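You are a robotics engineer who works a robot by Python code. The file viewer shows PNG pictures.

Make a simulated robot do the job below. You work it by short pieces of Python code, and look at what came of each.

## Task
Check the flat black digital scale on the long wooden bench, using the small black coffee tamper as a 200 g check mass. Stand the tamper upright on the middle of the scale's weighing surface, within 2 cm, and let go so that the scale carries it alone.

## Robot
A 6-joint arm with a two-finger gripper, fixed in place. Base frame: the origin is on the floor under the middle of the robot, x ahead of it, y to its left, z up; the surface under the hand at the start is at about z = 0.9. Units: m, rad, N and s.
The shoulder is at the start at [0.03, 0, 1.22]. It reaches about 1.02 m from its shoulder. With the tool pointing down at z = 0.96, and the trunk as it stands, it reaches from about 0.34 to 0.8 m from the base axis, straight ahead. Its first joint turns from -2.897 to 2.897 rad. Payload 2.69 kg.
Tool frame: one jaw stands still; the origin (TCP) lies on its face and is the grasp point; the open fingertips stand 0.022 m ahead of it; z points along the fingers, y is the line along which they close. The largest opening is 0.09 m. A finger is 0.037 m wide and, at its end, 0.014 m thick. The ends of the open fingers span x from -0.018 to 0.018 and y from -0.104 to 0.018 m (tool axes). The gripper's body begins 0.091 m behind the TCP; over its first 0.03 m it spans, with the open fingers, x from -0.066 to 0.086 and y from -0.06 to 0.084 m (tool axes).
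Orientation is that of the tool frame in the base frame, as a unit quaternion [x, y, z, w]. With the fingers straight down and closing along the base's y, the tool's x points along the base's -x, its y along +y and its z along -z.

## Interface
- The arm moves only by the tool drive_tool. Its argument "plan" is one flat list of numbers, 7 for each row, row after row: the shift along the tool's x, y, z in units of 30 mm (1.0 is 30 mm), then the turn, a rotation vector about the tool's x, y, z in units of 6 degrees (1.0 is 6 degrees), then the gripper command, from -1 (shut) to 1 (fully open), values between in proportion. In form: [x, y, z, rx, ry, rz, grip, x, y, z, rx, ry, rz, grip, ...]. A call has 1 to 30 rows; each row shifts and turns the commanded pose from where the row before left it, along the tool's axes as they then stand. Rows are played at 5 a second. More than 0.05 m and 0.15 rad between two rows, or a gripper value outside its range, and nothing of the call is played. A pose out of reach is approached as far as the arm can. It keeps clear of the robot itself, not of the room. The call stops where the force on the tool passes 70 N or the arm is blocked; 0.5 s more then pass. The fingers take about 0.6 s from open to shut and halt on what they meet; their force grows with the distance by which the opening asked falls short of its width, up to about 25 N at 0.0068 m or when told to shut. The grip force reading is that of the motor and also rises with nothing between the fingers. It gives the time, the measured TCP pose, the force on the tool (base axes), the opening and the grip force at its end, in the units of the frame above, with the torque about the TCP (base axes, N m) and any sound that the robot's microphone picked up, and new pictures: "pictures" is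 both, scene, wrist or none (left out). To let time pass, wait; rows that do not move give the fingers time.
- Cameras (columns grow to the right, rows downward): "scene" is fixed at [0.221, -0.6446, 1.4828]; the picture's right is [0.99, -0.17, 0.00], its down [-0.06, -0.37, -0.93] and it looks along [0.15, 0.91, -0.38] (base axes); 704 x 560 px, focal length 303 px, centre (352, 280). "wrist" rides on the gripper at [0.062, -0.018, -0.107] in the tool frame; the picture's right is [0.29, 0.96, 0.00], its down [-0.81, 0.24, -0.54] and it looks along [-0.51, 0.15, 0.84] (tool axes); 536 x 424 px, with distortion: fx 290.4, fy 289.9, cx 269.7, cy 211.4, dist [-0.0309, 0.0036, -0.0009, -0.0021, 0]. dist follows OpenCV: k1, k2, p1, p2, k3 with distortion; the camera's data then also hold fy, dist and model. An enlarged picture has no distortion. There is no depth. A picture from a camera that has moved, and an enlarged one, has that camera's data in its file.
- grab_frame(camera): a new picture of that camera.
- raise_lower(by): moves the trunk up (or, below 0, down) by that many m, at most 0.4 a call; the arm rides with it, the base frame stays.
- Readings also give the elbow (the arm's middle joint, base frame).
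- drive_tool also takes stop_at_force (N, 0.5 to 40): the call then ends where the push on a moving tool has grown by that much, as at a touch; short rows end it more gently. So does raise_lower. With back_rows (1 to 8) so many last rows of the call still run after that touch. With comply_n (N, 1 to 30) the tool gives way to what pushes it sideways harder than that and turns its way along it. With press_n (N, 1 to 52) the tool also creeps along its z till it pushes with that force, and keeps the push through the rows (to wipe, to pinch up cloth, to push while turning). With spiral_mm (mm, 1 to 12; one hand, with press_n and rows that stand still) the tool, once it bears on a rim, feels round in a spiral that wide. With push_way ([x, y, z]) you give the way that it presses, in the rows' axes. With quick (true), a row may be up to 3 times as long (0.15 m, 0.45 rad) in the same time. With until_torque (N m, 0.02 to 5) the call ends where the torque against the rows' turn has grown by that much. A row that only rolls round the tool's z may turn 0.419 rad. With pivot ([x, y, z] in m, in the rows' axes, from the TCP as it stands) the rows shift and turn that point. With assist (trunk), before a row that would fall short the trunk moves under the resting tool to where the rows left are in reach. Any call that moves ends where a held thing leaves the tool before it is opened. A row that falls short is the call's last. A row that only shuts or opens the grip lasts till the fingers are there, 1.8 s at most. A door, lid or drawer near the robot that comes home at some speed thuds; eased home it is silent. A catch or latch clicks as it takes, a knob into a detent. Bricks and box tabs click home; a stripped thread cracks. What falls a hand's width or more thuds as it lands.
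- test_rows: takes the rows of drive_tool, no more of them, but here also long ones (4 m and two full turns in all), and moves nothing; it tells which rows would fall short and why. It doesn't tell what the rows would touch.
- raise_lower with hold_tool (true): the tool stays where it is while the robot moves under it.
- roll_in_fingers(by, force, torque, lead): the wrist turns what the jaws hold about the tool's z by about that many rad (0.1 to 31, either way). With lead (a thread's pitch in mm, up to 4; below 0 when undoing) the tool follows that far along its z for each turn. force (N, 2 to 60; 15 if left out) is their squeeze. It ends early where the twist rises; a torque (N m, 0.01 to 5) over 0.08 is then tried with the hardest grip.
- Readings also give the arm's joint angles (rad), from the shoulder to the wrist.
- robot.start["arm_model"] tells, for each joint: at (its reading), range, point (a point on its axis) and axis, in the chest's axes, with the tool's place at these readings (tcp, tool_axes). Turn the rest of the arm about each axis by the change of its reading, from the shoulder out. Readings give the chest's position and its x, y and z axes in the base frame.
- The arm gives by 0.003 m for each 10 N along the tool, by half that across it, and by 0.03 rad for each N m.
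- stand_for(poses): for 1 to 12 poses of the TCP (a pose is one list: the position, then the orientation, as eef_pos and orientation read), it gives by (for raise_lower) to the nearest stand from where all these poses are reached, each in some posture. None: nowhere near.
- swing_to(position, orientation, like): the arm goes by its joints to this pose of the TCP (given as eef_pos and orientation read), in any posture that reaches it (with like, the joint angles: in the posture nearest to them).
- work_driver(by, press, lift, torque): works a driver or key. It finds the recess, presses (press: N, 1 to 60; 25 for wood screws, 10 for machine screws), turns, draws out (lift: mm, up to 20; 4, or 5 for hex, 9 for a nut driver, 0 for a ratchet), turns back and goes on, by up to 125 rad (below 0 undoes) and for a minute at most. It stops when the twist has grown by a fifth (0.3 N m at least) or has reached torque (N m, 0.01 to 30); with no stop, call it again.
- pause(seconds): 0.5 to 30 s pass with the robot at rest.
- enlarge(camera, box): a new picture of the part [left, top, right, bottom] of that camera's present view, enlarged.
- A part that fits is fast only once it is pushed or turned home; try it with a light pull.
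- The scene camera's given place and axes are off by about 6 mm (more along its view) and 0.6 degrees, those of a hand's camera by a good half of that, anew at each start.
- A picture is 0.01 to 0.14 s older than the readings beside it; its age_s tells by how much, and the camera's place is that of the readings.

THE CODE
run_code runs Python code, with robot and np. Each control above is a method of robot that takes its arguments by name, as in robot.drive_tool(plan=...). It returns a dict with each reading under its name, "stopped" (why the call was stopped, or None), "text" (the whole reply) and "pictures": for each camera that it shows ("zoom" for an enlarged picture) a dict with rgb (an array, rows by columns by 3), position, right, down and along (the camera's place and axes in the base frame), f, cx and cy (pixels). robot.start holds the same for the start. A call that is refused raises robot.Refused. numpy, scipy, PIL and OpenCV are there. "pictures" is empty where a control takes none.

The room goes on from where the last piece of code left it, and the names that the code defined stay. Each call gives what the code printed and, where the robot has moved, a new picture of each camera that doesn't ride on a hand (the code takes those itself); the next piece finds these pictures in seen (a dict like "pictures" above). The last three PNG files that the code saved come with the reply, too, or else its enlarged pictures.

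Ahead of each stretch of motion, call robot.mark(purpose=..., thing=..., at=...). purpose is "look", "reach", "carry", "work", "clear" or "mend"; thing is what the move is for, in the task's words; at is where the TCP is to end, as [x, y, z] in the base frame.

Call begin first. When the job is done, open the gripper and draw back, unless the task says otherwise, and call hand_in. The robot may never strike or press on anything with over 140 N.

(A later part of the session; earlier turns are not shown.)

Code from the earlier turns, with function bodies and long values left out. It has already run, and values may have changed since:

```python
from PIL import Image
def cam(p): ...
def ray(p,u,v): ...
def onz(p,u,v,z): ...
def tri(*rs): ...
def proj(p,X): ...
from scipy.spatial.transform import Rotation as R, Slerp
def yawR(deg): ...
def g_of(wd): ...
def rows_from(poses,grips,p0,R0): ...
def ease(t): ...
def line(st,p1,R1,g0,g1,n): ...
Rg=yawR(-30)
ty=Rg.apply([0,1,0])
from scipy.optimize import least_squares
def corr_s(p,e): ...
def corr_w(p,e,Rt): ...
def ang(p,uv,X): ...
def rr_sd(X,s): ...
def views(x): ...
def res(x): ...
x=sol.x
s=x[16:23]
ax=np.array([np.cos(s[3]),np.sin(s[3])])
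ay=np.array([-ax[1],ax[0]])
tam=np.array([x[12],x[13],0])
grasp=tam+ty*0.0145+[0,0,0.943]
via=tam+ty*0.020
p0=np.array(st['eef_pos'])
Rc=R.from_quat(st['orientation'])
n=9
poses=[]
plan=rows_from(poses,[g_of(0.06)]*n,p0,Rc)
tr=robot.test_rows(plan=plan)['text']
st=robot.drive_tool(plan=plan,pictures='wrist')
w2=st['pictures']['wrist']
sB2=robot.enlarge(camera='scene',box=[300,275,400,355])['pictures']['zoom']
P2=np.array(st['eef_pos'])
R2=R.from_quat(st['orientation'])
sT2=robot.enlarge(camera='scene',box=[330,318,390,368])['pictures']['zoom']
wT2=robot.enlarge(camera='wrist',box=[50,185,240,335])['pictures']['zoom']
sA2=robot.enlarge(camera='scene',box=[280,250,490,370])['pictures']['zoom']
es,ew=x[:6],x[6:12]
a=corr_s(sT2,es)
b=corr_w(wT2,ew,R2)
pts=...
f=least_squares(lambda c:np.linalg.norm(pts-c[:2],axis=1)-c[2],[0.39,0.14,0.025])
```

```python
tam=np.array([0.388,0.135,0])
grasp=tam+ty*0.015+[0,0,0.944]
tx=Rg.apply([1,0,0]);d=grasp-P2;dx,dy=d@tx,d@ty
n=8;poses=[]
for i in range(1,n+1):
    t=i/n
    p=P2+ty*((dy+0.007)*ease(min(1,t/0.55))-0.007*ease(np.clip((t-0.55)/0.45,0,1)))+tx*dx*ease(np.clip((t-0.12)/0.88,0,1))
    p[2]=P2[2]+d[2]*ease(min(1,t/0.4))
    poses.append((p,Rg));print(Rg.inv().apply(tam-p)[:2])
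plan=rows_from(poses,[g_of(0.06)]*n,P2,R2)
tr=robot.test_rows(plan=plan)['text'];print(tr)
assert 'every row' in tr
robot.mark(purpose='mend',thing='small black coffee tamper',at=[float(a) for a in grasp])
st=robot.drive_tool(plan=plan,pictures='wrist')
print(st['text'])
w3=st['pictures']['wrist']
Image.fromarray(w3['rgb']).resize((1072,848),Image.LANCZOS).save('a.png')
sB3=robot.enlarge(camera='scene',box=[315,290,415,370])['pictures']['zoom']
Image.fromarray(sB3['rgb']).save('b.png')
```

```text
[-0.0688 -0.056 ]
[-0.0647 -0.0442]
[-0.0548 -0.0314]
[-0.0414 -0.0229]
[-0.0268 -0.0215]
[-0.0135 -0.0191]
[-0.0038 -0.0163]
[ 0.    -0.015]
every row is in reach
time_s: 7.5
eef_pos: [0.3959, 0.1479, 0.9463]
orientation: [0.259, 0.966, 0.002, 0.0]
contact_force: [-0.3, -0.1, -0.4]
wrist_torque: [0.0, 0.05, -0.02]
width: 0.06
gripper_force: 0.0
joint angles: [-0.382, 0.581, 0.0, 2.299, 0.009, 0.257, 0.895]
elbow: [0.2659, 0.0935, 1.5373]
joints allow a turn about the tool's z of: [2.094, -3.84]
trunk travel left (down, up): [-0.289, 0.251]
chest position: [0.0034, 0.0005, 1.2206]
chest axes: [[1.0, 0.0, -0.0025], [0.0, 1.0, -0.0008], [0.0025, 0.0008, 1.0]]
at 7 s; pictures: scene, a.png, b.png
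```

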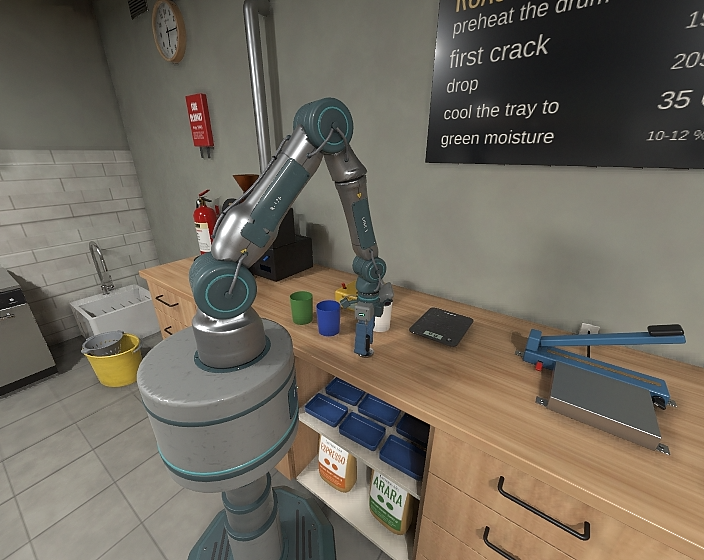

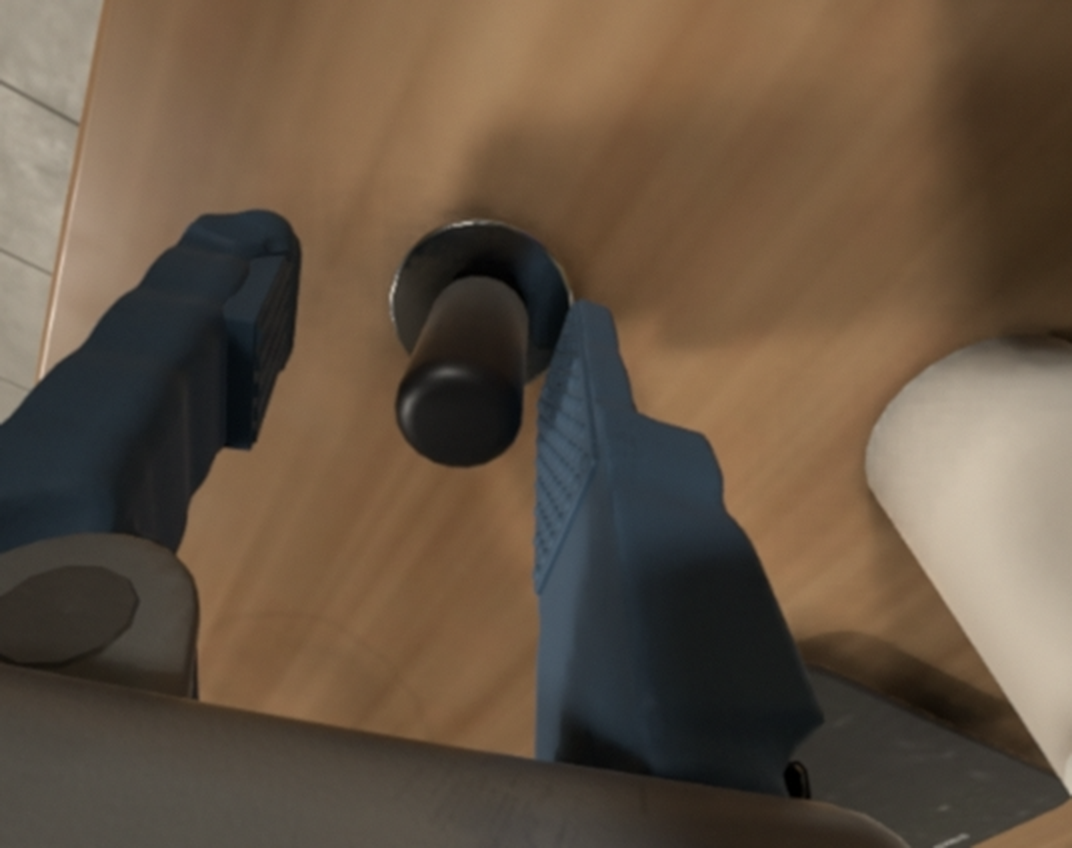

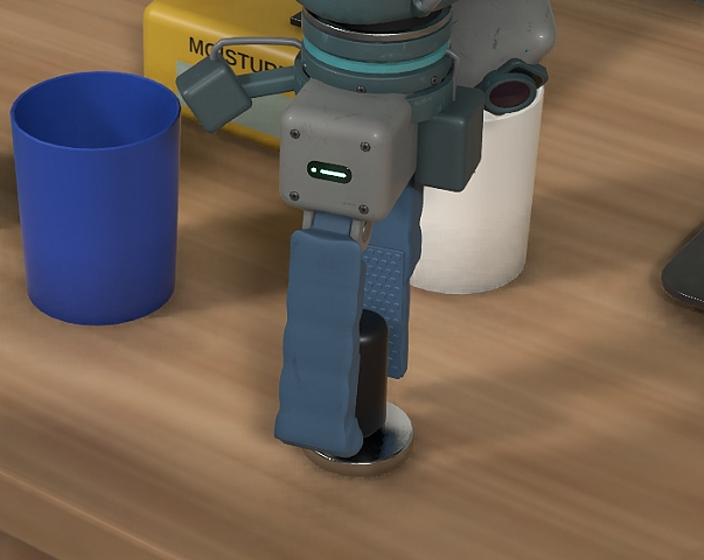

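```python
P3=np.array(st['eef_pos']);R3=R.from_quat(st['orientation'])
b=corr_w(w3,ew,R3)
qt=R3.inv().apply(onz(b,229.5,210,x[14])-P3);qd=R3.inv().apply(onz(b,240.5,153,x[15])-P3)
print(qt,qd)
assert abs(qd[0])<0.005 and -0.021<qd[1]<-0.012
robot.mark(purpose='reach',thing='small black coffee tamper',at=[float(a) for a in P3-ty*0.002])
st=robot.drive_tool(plan=[0,-0.001/0.03,0,0,0,0,g_of(0.045), 0,-0.001/0.03,0,0,0,0,g_of(0.032), 0,0,0,0,0,0,g_of(0.022), 0,0,0,0,0,0,-1],pictures='wrist')
print(st['text'])
w4=st['pictures']['wrist']
Image.fromarray(w4['rgb']).resize((1072,848),Image.LANCZOS).save('a.png')
sA4=robot.enlarge(camera='scene',box=[280,250,490,370])['pictures']['zoom']
Image.fromarray(sA4['rgb']).save('b.png')
```

```text
[-0.0003 -0.016  -0.0164] [-0.0004 -0.0171  0.0414]
time_s: 8.7
eef_pos: [0.3953, 0.1453, 0.9459]
orientation: [0.259, 0.966, 0.001, -0.001]
contact_force: [1.2, -0.2, 0.6]
mean force: [0.22, 0.2, 0.75]
wrist_torque: [0.05, -0.09, -0.01]
width: 0.025
gripper_force: 24.2
joint angles: [-0.379, 0.583, 0.0, 2.3, 0.009, 0.255, 0.892]
elbow: [0.2701, 0.0965, 1.5354]
joints allow a turn about the tool's z of: [2.094, -3.84]
trunk travel left (down, up): [-0.289, 0.251]
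chest position: [0.0034, 0.0005, 1.2206]
chest axes: [[1.0, 0.0, -0.0026], [0.0, 1.0, -0.0008], [0.0026, 0.0008, 1.0]]
at 9 s; pictures: scene, a.png, b.png
```

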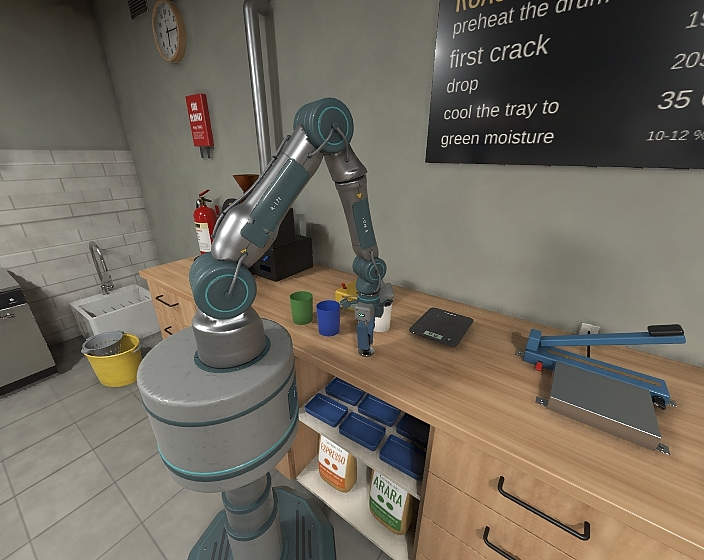

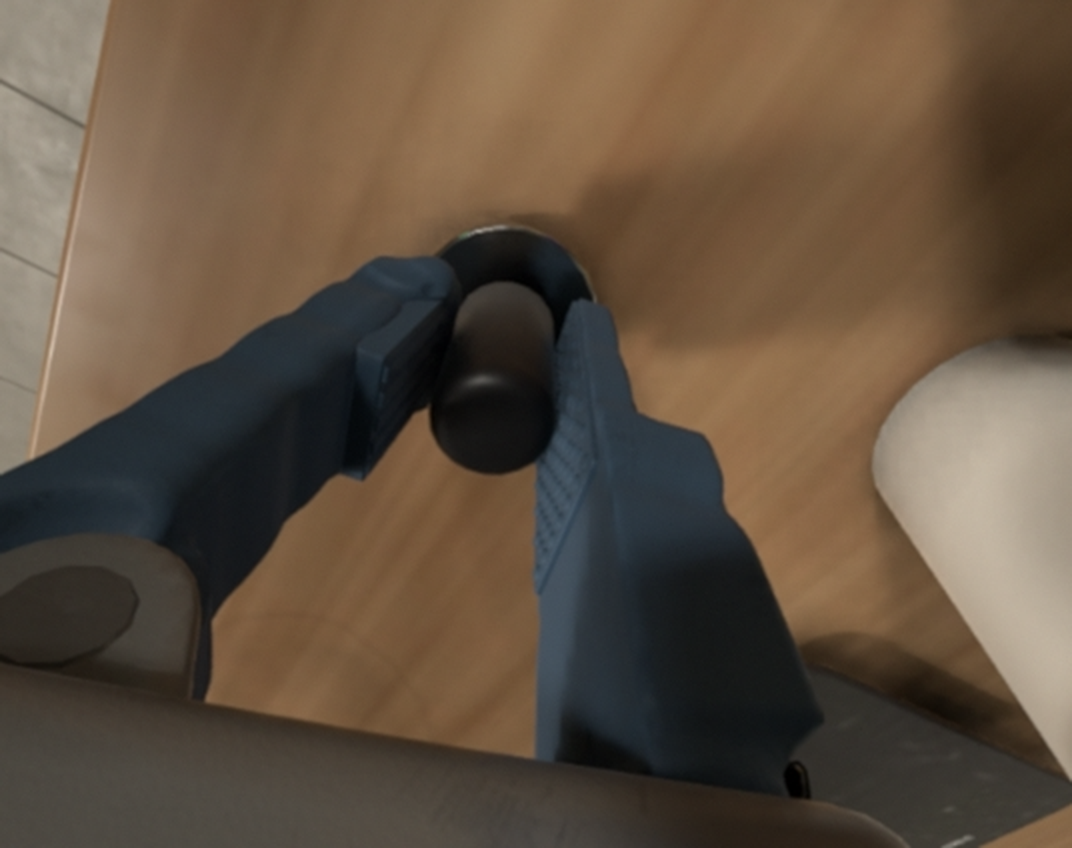

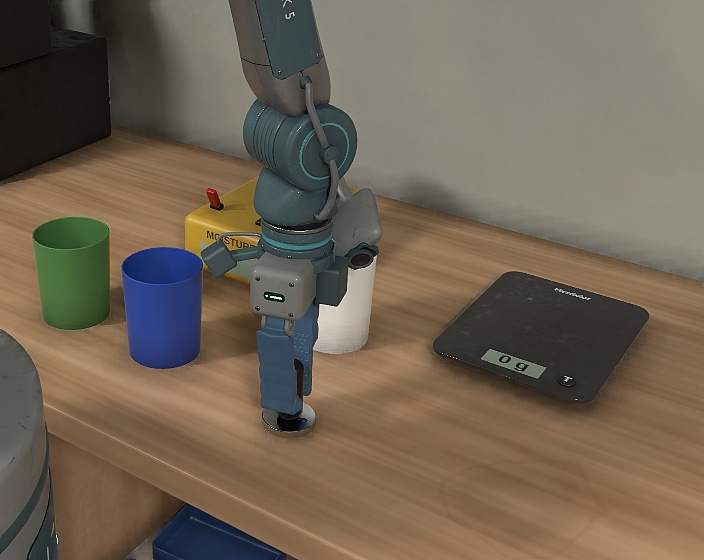

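```python
P4=np.array(st['eef_pos']);R4=R.from_quat(st['orientation'])
goal=np.r_[s[:2]+0.009*ax,0]
hov=goal+ty*0.0125+[0,0,0.982]
C=np.array([P4,P4+[0,0,0.09],P4+[0.10,0.0,0.10],hov+[-0.01,-0.005,0.075],hov+[0,0,0.05],hov])
from math import comb
def bez(C,t):
    m=len(C)-1;return sum(comb(m,k)*t**k*(1-t)**(m-k)*C[k] for k in range(m+1))
def along(C,n):
    D=np.array([bez(C,t) for t in np.linspace(0,1,400)]);L=np.r_[0,np.cumsum(np.linalg.norm(np.diff(D,axis=0),axis=1))]
    return np.array([[np.interp(ease(i/n)*L[-1],L,D[:,k]) for k in range(3)] for i in range(1,n+1)])
pp=along(C,16);print(np.c_[pp,np.linalg.norm(pp[:,:2]-x[23:25],axis=1)-0.0415])
plan=rows_from([(p,Rg) for p in pp],[-1]*len(pp),P4,R4)
tr=robot.test_rows(plan=plan)['text'];print(tr)
assert 'every row' in tr
robot.mark(purpose='carry',thing='small black coffee tamper',at=[float(a) for a in hov])
st=robot.drive_tool(plan=plan,pictures='wrist')
print(st['text'])
w5=st['pictures']['wrist']
Image.fromarray(w5['rgb']).resize((1072,848),Image.LANCZOS).save('a.png')
sS5=robot.enlarge(camera='scene',box=[402,292,482,356])['pictures']['zoom']
Image.fromarray(sS5['rgb']).save('b.png')
```

```text
[[0.3954 0.1453 0.9504 0.1152]
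 [0.397  0.1454 0.9631 0.1144]
 [0.4039 0.146  0.9816 0.1106]
 [0.4206 0.1486 1.0009 0.1016]
 [0.4462 0.1542 1.0162 0.0892]
 [0.4773 0.1625 1.027  0.0787]
 [0.5113 0.173  1.0343 0.0752]
 [0.5466 0.1851 1.0387 0.0818]
 [0.5817 0.1981 1.0406 0.0976]
 [0.6155 0.2116 1.04   0.1194]
 [0.6467 0.2248 1.0367 0.1433]
 [0.6737 0.2368 1.0295 0.1662]
 [0.6936 0.2461 1.0165 0.184 ]
 [0.7018 0.2501 0.9992 0.1915]
 [0.703  0.2507 0.9865 0.1926]
 [0.7031 0.2507 0.982  0.1926]]
every row is in reach
time_s: 12.4
eef_pos: [0.7032, 0.2518, 0.9819]
orientation: [0.259, 0.966, 0.0, 0.0]
contact_force: [-0.1, -0.1, -2.1]
wrist_torque: [0.02, 0.0, 0.02]
width: 0.025
gripper_force: 24.7
joint angles: [-0.36, 1.058, 0.0, 1.061, -0.002, 1.016, 0.881]
elbow: [0.3799, 0.129, 1.3831]
joints allow a turn about the tool's z of: [2.094, -3.84]
trunk travel left (down, up): [-0.289, 0.251]
chest position: [0.005, 0.0024, 1.2193]
chest axes: [[1.0, 0.0, -0.0042], [0.0, 1.0, -0.0014], [0.0042, 0.0014, 1.0]]
at 12 s; pictures: scene, a.png, b.png
```

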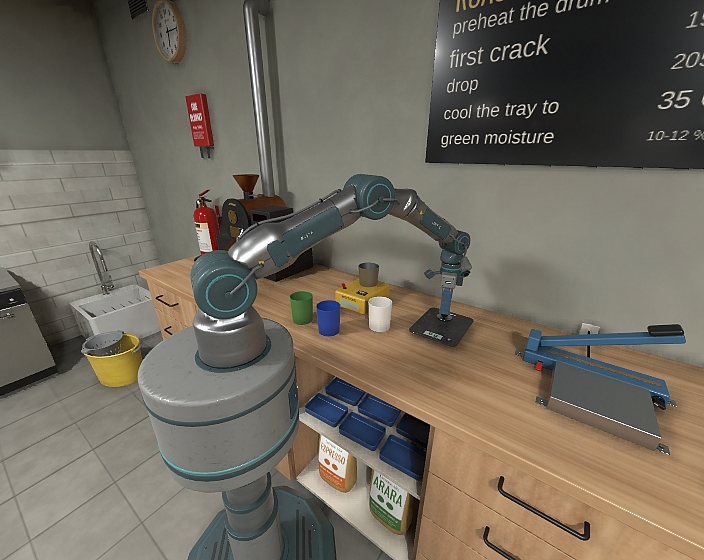

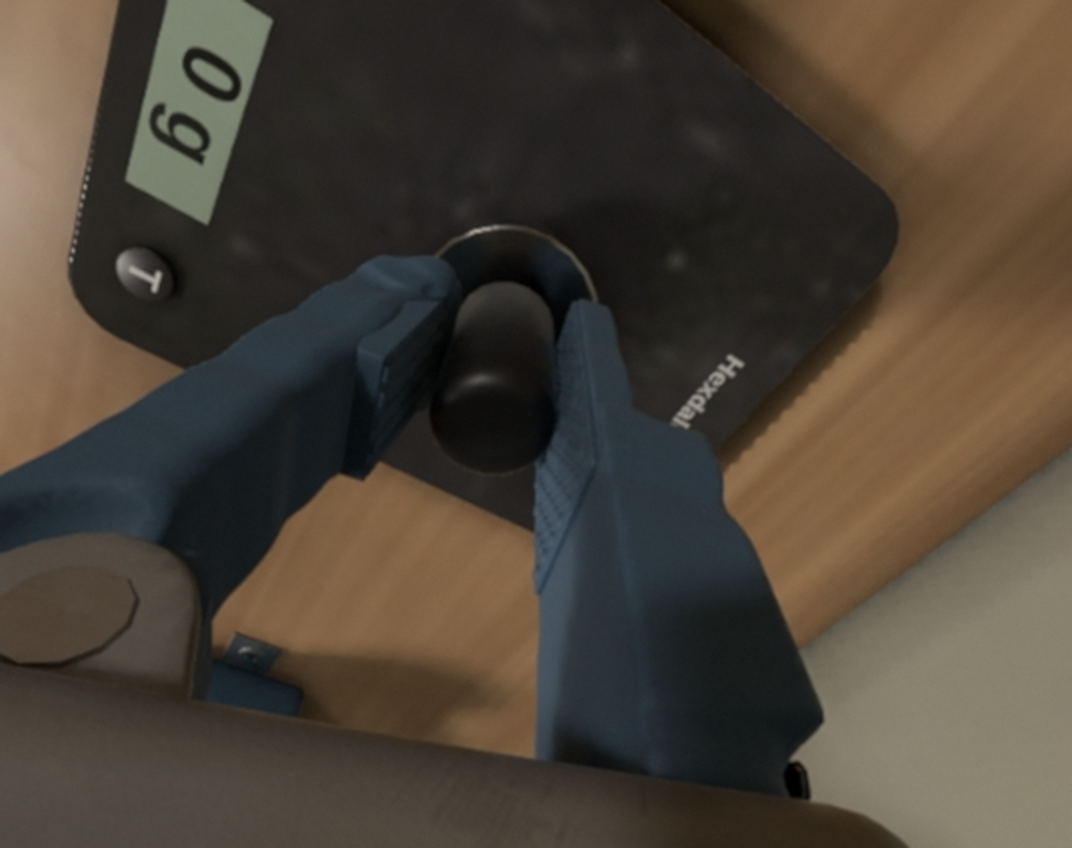

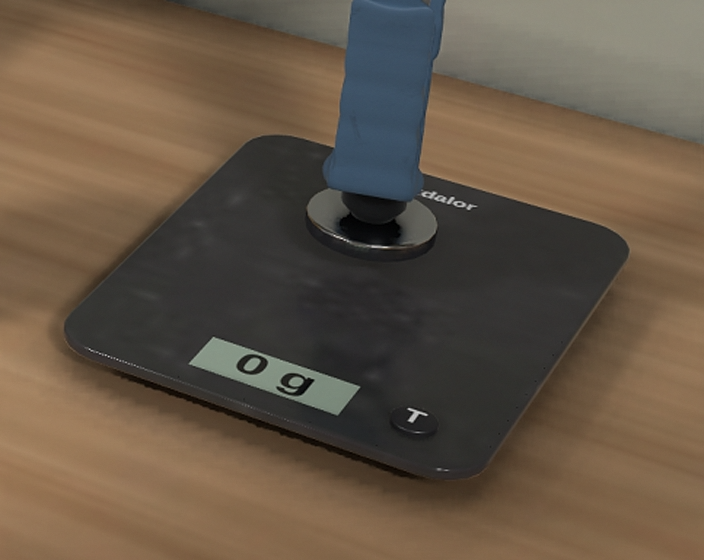

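```python
P5=np.array(st['eef_pos']);R5=R.from_quat(st['orientation'])
b=corr_w(w5,ew,R5);a=corr_s(sS5,es)
h=lambda u,v:(u/2-.25,v/2-.25)
for us,uw in(((213,337),(273,19)),((360,386),(208,225)),((338,415),(125,181)),((318,207),(676,260))):
    print(tri(ray(a,*us),ray(b,*h(*uw))))
E=[onz(b,*h(*uv),s[2]) for uv in [(118,5),(92,140),(69,265),(100,328),(180,366),(385,463),(530,531),(665,2),(780,103),(880,188),(899,228),(875,282),(800,365),(725,444)]]
f=least_squares(lambda c:[rr_sd(X,[c[0],c[1],0,c[2],c[3],c[4],s[6]]) for X in E],[s[0],s[1],s[3],s[4],s[5]]);print(f.x,f.fun)
T=P5+R5.apply([0,-0.0127,0]);d=T[:2]-f.x[:2];print('offset',d@ax,d@ay)
T=onz(a,372,218,P5[2]-0.041);d=T[:2]-s[:2];print('scene offset',d@ax,d@ay)
```

```text
(array([0.6178, 0.2039, 0.913 ]), [0.0006, 0.0006])
(array([0.66  , 0.1616, 0.913 ]), [0.0006, 0.0006])
(array([0.6432, 0.1445, 0.913 ]), [0.0005, 0.0005])
(array([0.7023, 0.2953, 0.9132]), [0.0004, 0.0004])
[0.6917 0.2349 0.7831 0.1087 0.0836] [-0.     -0.0002 -0.0001  0.0009 -0.0007 -0.0003  0.0001  0.0008 -0.0003
 -0.0005 -0.0001 -0.0007  0.0003  0.0005]
offset 0.007818688892648525 0.0005155675123172417
scene offset 0.00662483291220189 -0.0015160114526460015
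at 12 s; pictures: none, as the robot has not moved
```

```python
plan=[]
for dz in [4,5,4,3,2,1.5,1.5,1,1,1,1,1,1,1]: plan+=[0,0,dz/30,0,0,0,-1]
robot.mark(purpose='carry',thing='small black coffee tamper',at=[float(P5[0]),float(P5[1]),0.962])
st=robot.drive_tool(plan=plan,stop_at_force=2.5,pictures='wrist')
print(st['stopped'],st['text'])
Image.fromarray(st['pictures']['wrist']['rgb']).save('a.png')
sS6=robot.enlarge(camera='scene',box=[402,292,482,356])['pictures']['zoom']
Image.fromarray(sS6['rgb']).save('b.png')
```

```text
stopped in row 8: the force on the tool changed by as much as was asked; the commanded pose now lies on the row's line, as far along as the tool got time_s: 14.5
eef_pos: [0.7036, 0.2519, 0.9646]
orientation: [0.259, 0.966, 0.0, 0.0]
contact_force: [-0.1, 0.3, 0.0]
wrist_torque: [0.02, -0.03, 0.02]
width: 0.025
gripper_force: 24.6
joint angles: [-0.358, 1.084, 0.0, 1.059, -0.002, 0.993, 0.881]
elbow: [0.3864, 0.1291, 1.3766]
joints allow a turn about the tool's z of: [2.094, -3.84]
trunk travel left (down, up): [-0.289, 0.251]
chest position: [0.005, 0.0024, 1.2193]
chest axes: [[1.0, 0.0, -0.0042], [0.0, 1.0, -0.0014], [0.0042, 0.0014, 1.0]]
stopped in row 8: the force on the tool changed by as much as was asked; the commanded pose now lies on the row's line, as far along as the tool got
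at 14 s; pictures: scene, a.png, b.png
```

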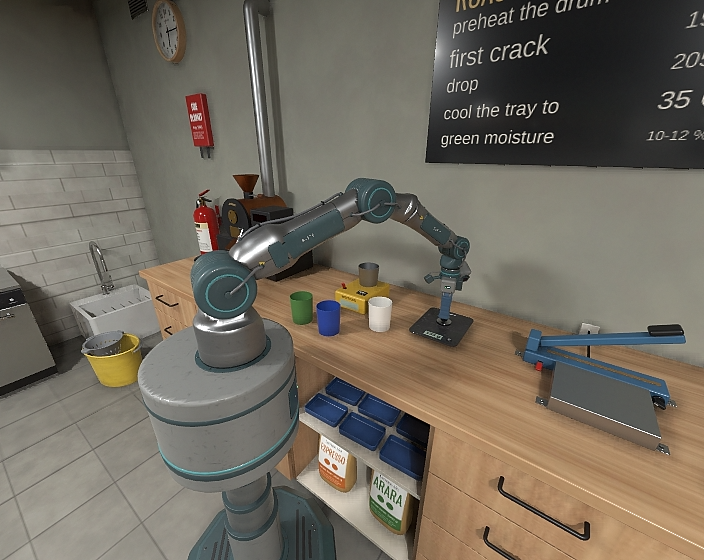

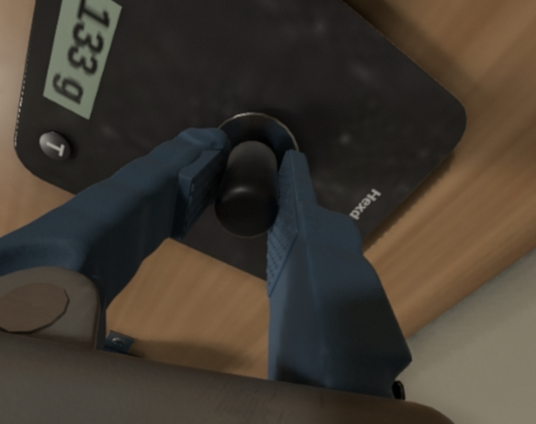

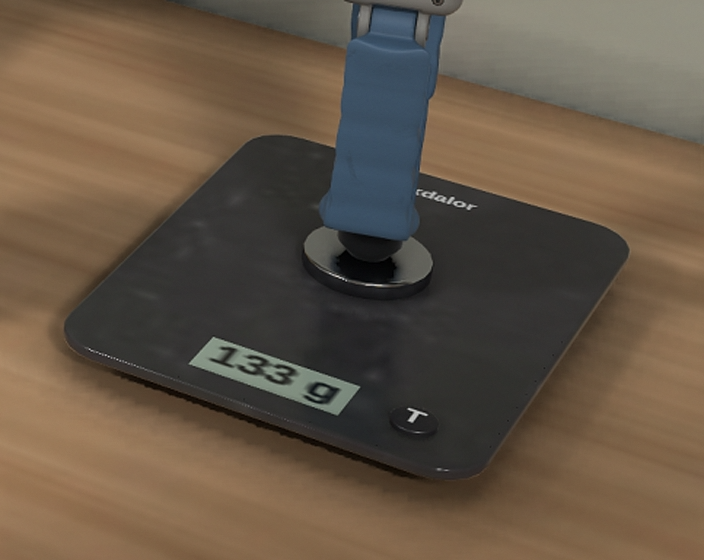

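```python
P6=np.array(st['eef_pos']);R6=R.from_quat(st['orientation'])
offs=[(0,0,0,0.05),(0,0.005,0.0,0.065),(0,0.011,0.006,0.08),(0,0.015,0.022,0.09),(0,0.016,0.047,0.09),(0.003,0.015,0.076,0.09),(0.012,0.010,0.104,0.09),(0.024,0.002,0.128,0.09),(0.034,-0.006,0.144,0.09),(0.038,-0.009,0.150,0.09)]
poses=[(P6+tx*a_+ty*b_+[0,0,c_],R6) for a_,b_,c_,_ in offs]
plan=rows_from(poses,[g_of(o[3]) for o in offs],P6,R6)
plan[:6]=[0.0]*6
tr=robot.test_rows(plan=plan)['text'];print(tr)
assert 'every row' in tr
robot.mark(purpose='clear',thing='small black coffee tamper',at=[float(v) for v in poses[-1][0]])
st=robot.drive_tool(plan=plan,pictures='wrist')
print(st['stopped'],st['text'])
w7=st['pictures']['wrist']
Image.fromarray(w7['rgb']).resize((1072,848),Image.LANCZOS).save('a.png')
sS7=robot.enlarge(camera='scene',box=[402,292,482,356])['pictures']['zoom']
Image.fromarray(sS7['rgb']).save('b.png')
sA7=robot.enlarge(camera='scene',box=[280,250,490,370])['pictures']['zoom']
Image.fromarray(sA7['rgb']).save('c.png')
```

```text
every row is in reach
None time_s: 17.3
eef_pos: [0.6656, 0.2645, 1.1127]
orientation: [0.26, 0.966, -0.002, 0.0]
contact_force: [0.0, -0.2, 0.6]
wrist_torque: [0.0, 0.02, -0.01]
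width: 0.0902
gripper_force: 0.1
joint angles: [-0.396, 0.822, 0.0, 1.157, -0.003, 1.161, 0.92]
elbow: [0.3282, 0.1271, 1.4673]
joints allow a turn about the tool's z of: [2.094, -3.84]
trunk travel left (down, up): [-0.289, 0.251]
chest position: [0.0042, 0.0022, 1.2192]
chest axes: [[1.0, 0.0, -0.0036], [0.0, 1.0, -0.0014], [0.0036, 0.0014, 1.0]]
at 17 s; pictures: scene, a.png, b.png, c.png
```

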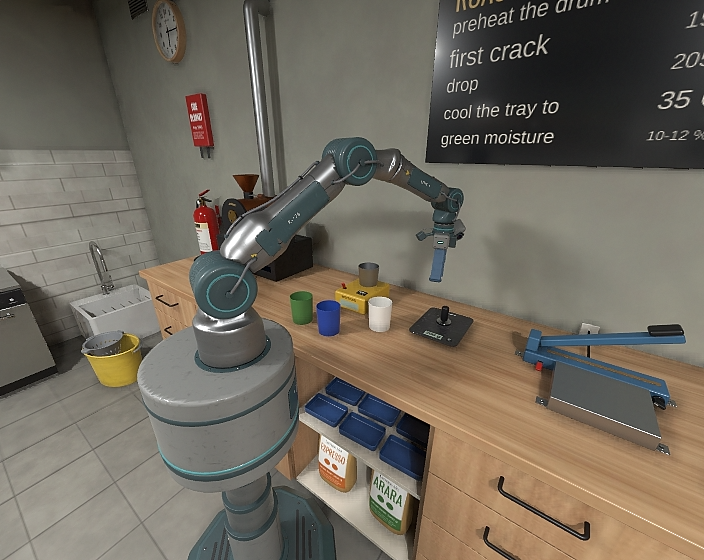

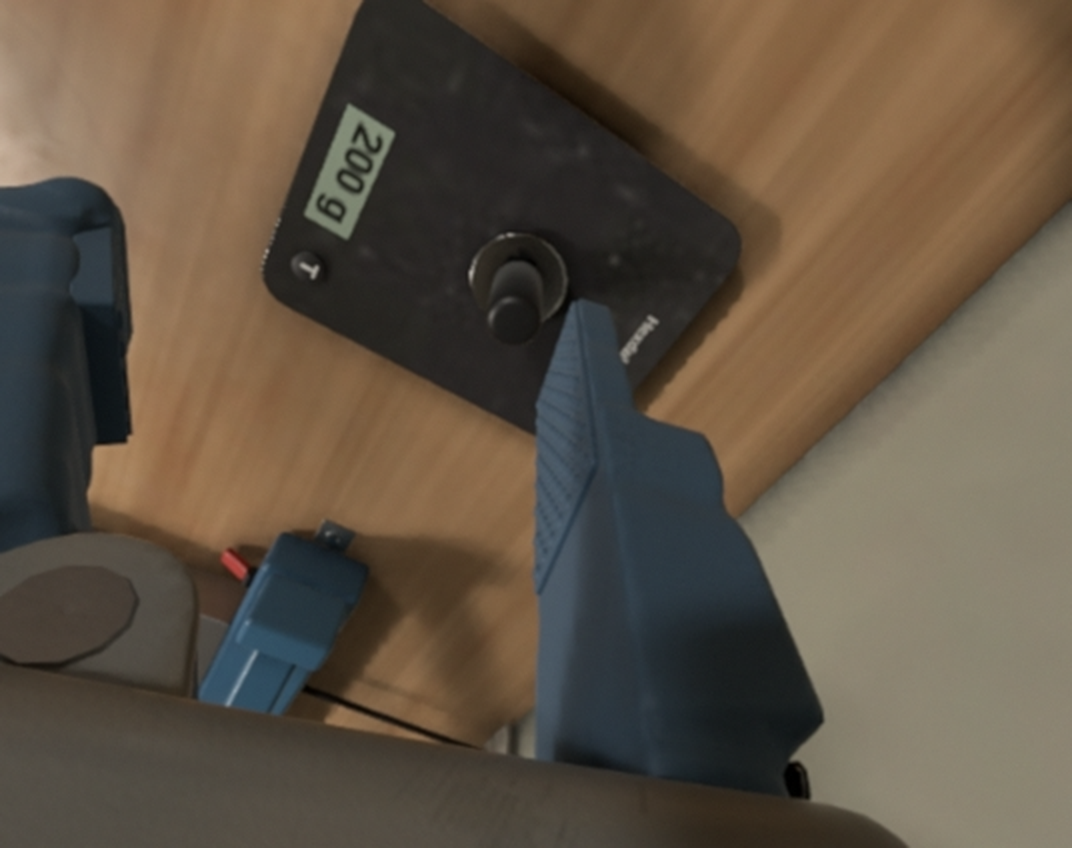

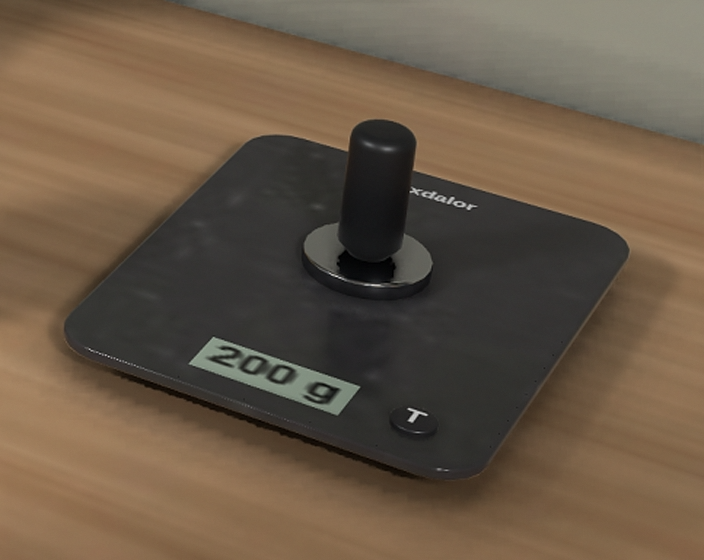

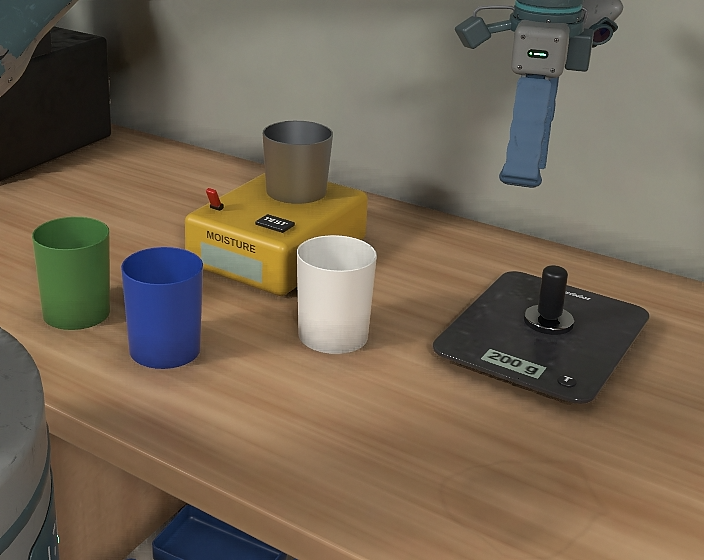

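```python
a=corr_s(sS7,es);b=corr_w(w7,ew,R.from_quat(st['orientation']))
X,e=tri(ray(a,368,254),ray(b,*h(518,279)));print(X,e,np.linalg.norm(X[:2]-s[:2]),np.linalg.norm(X[:2]-f.x[:2]))
```

```text
[0.6988 0.2428 0.9203] [0.0008, 0.0008] 0.012504606852075927 0.010625564025967189
at 17 s; pictures: none, as the robot has not moved
```

Request:
hand_in()

```text
Handed in.
```

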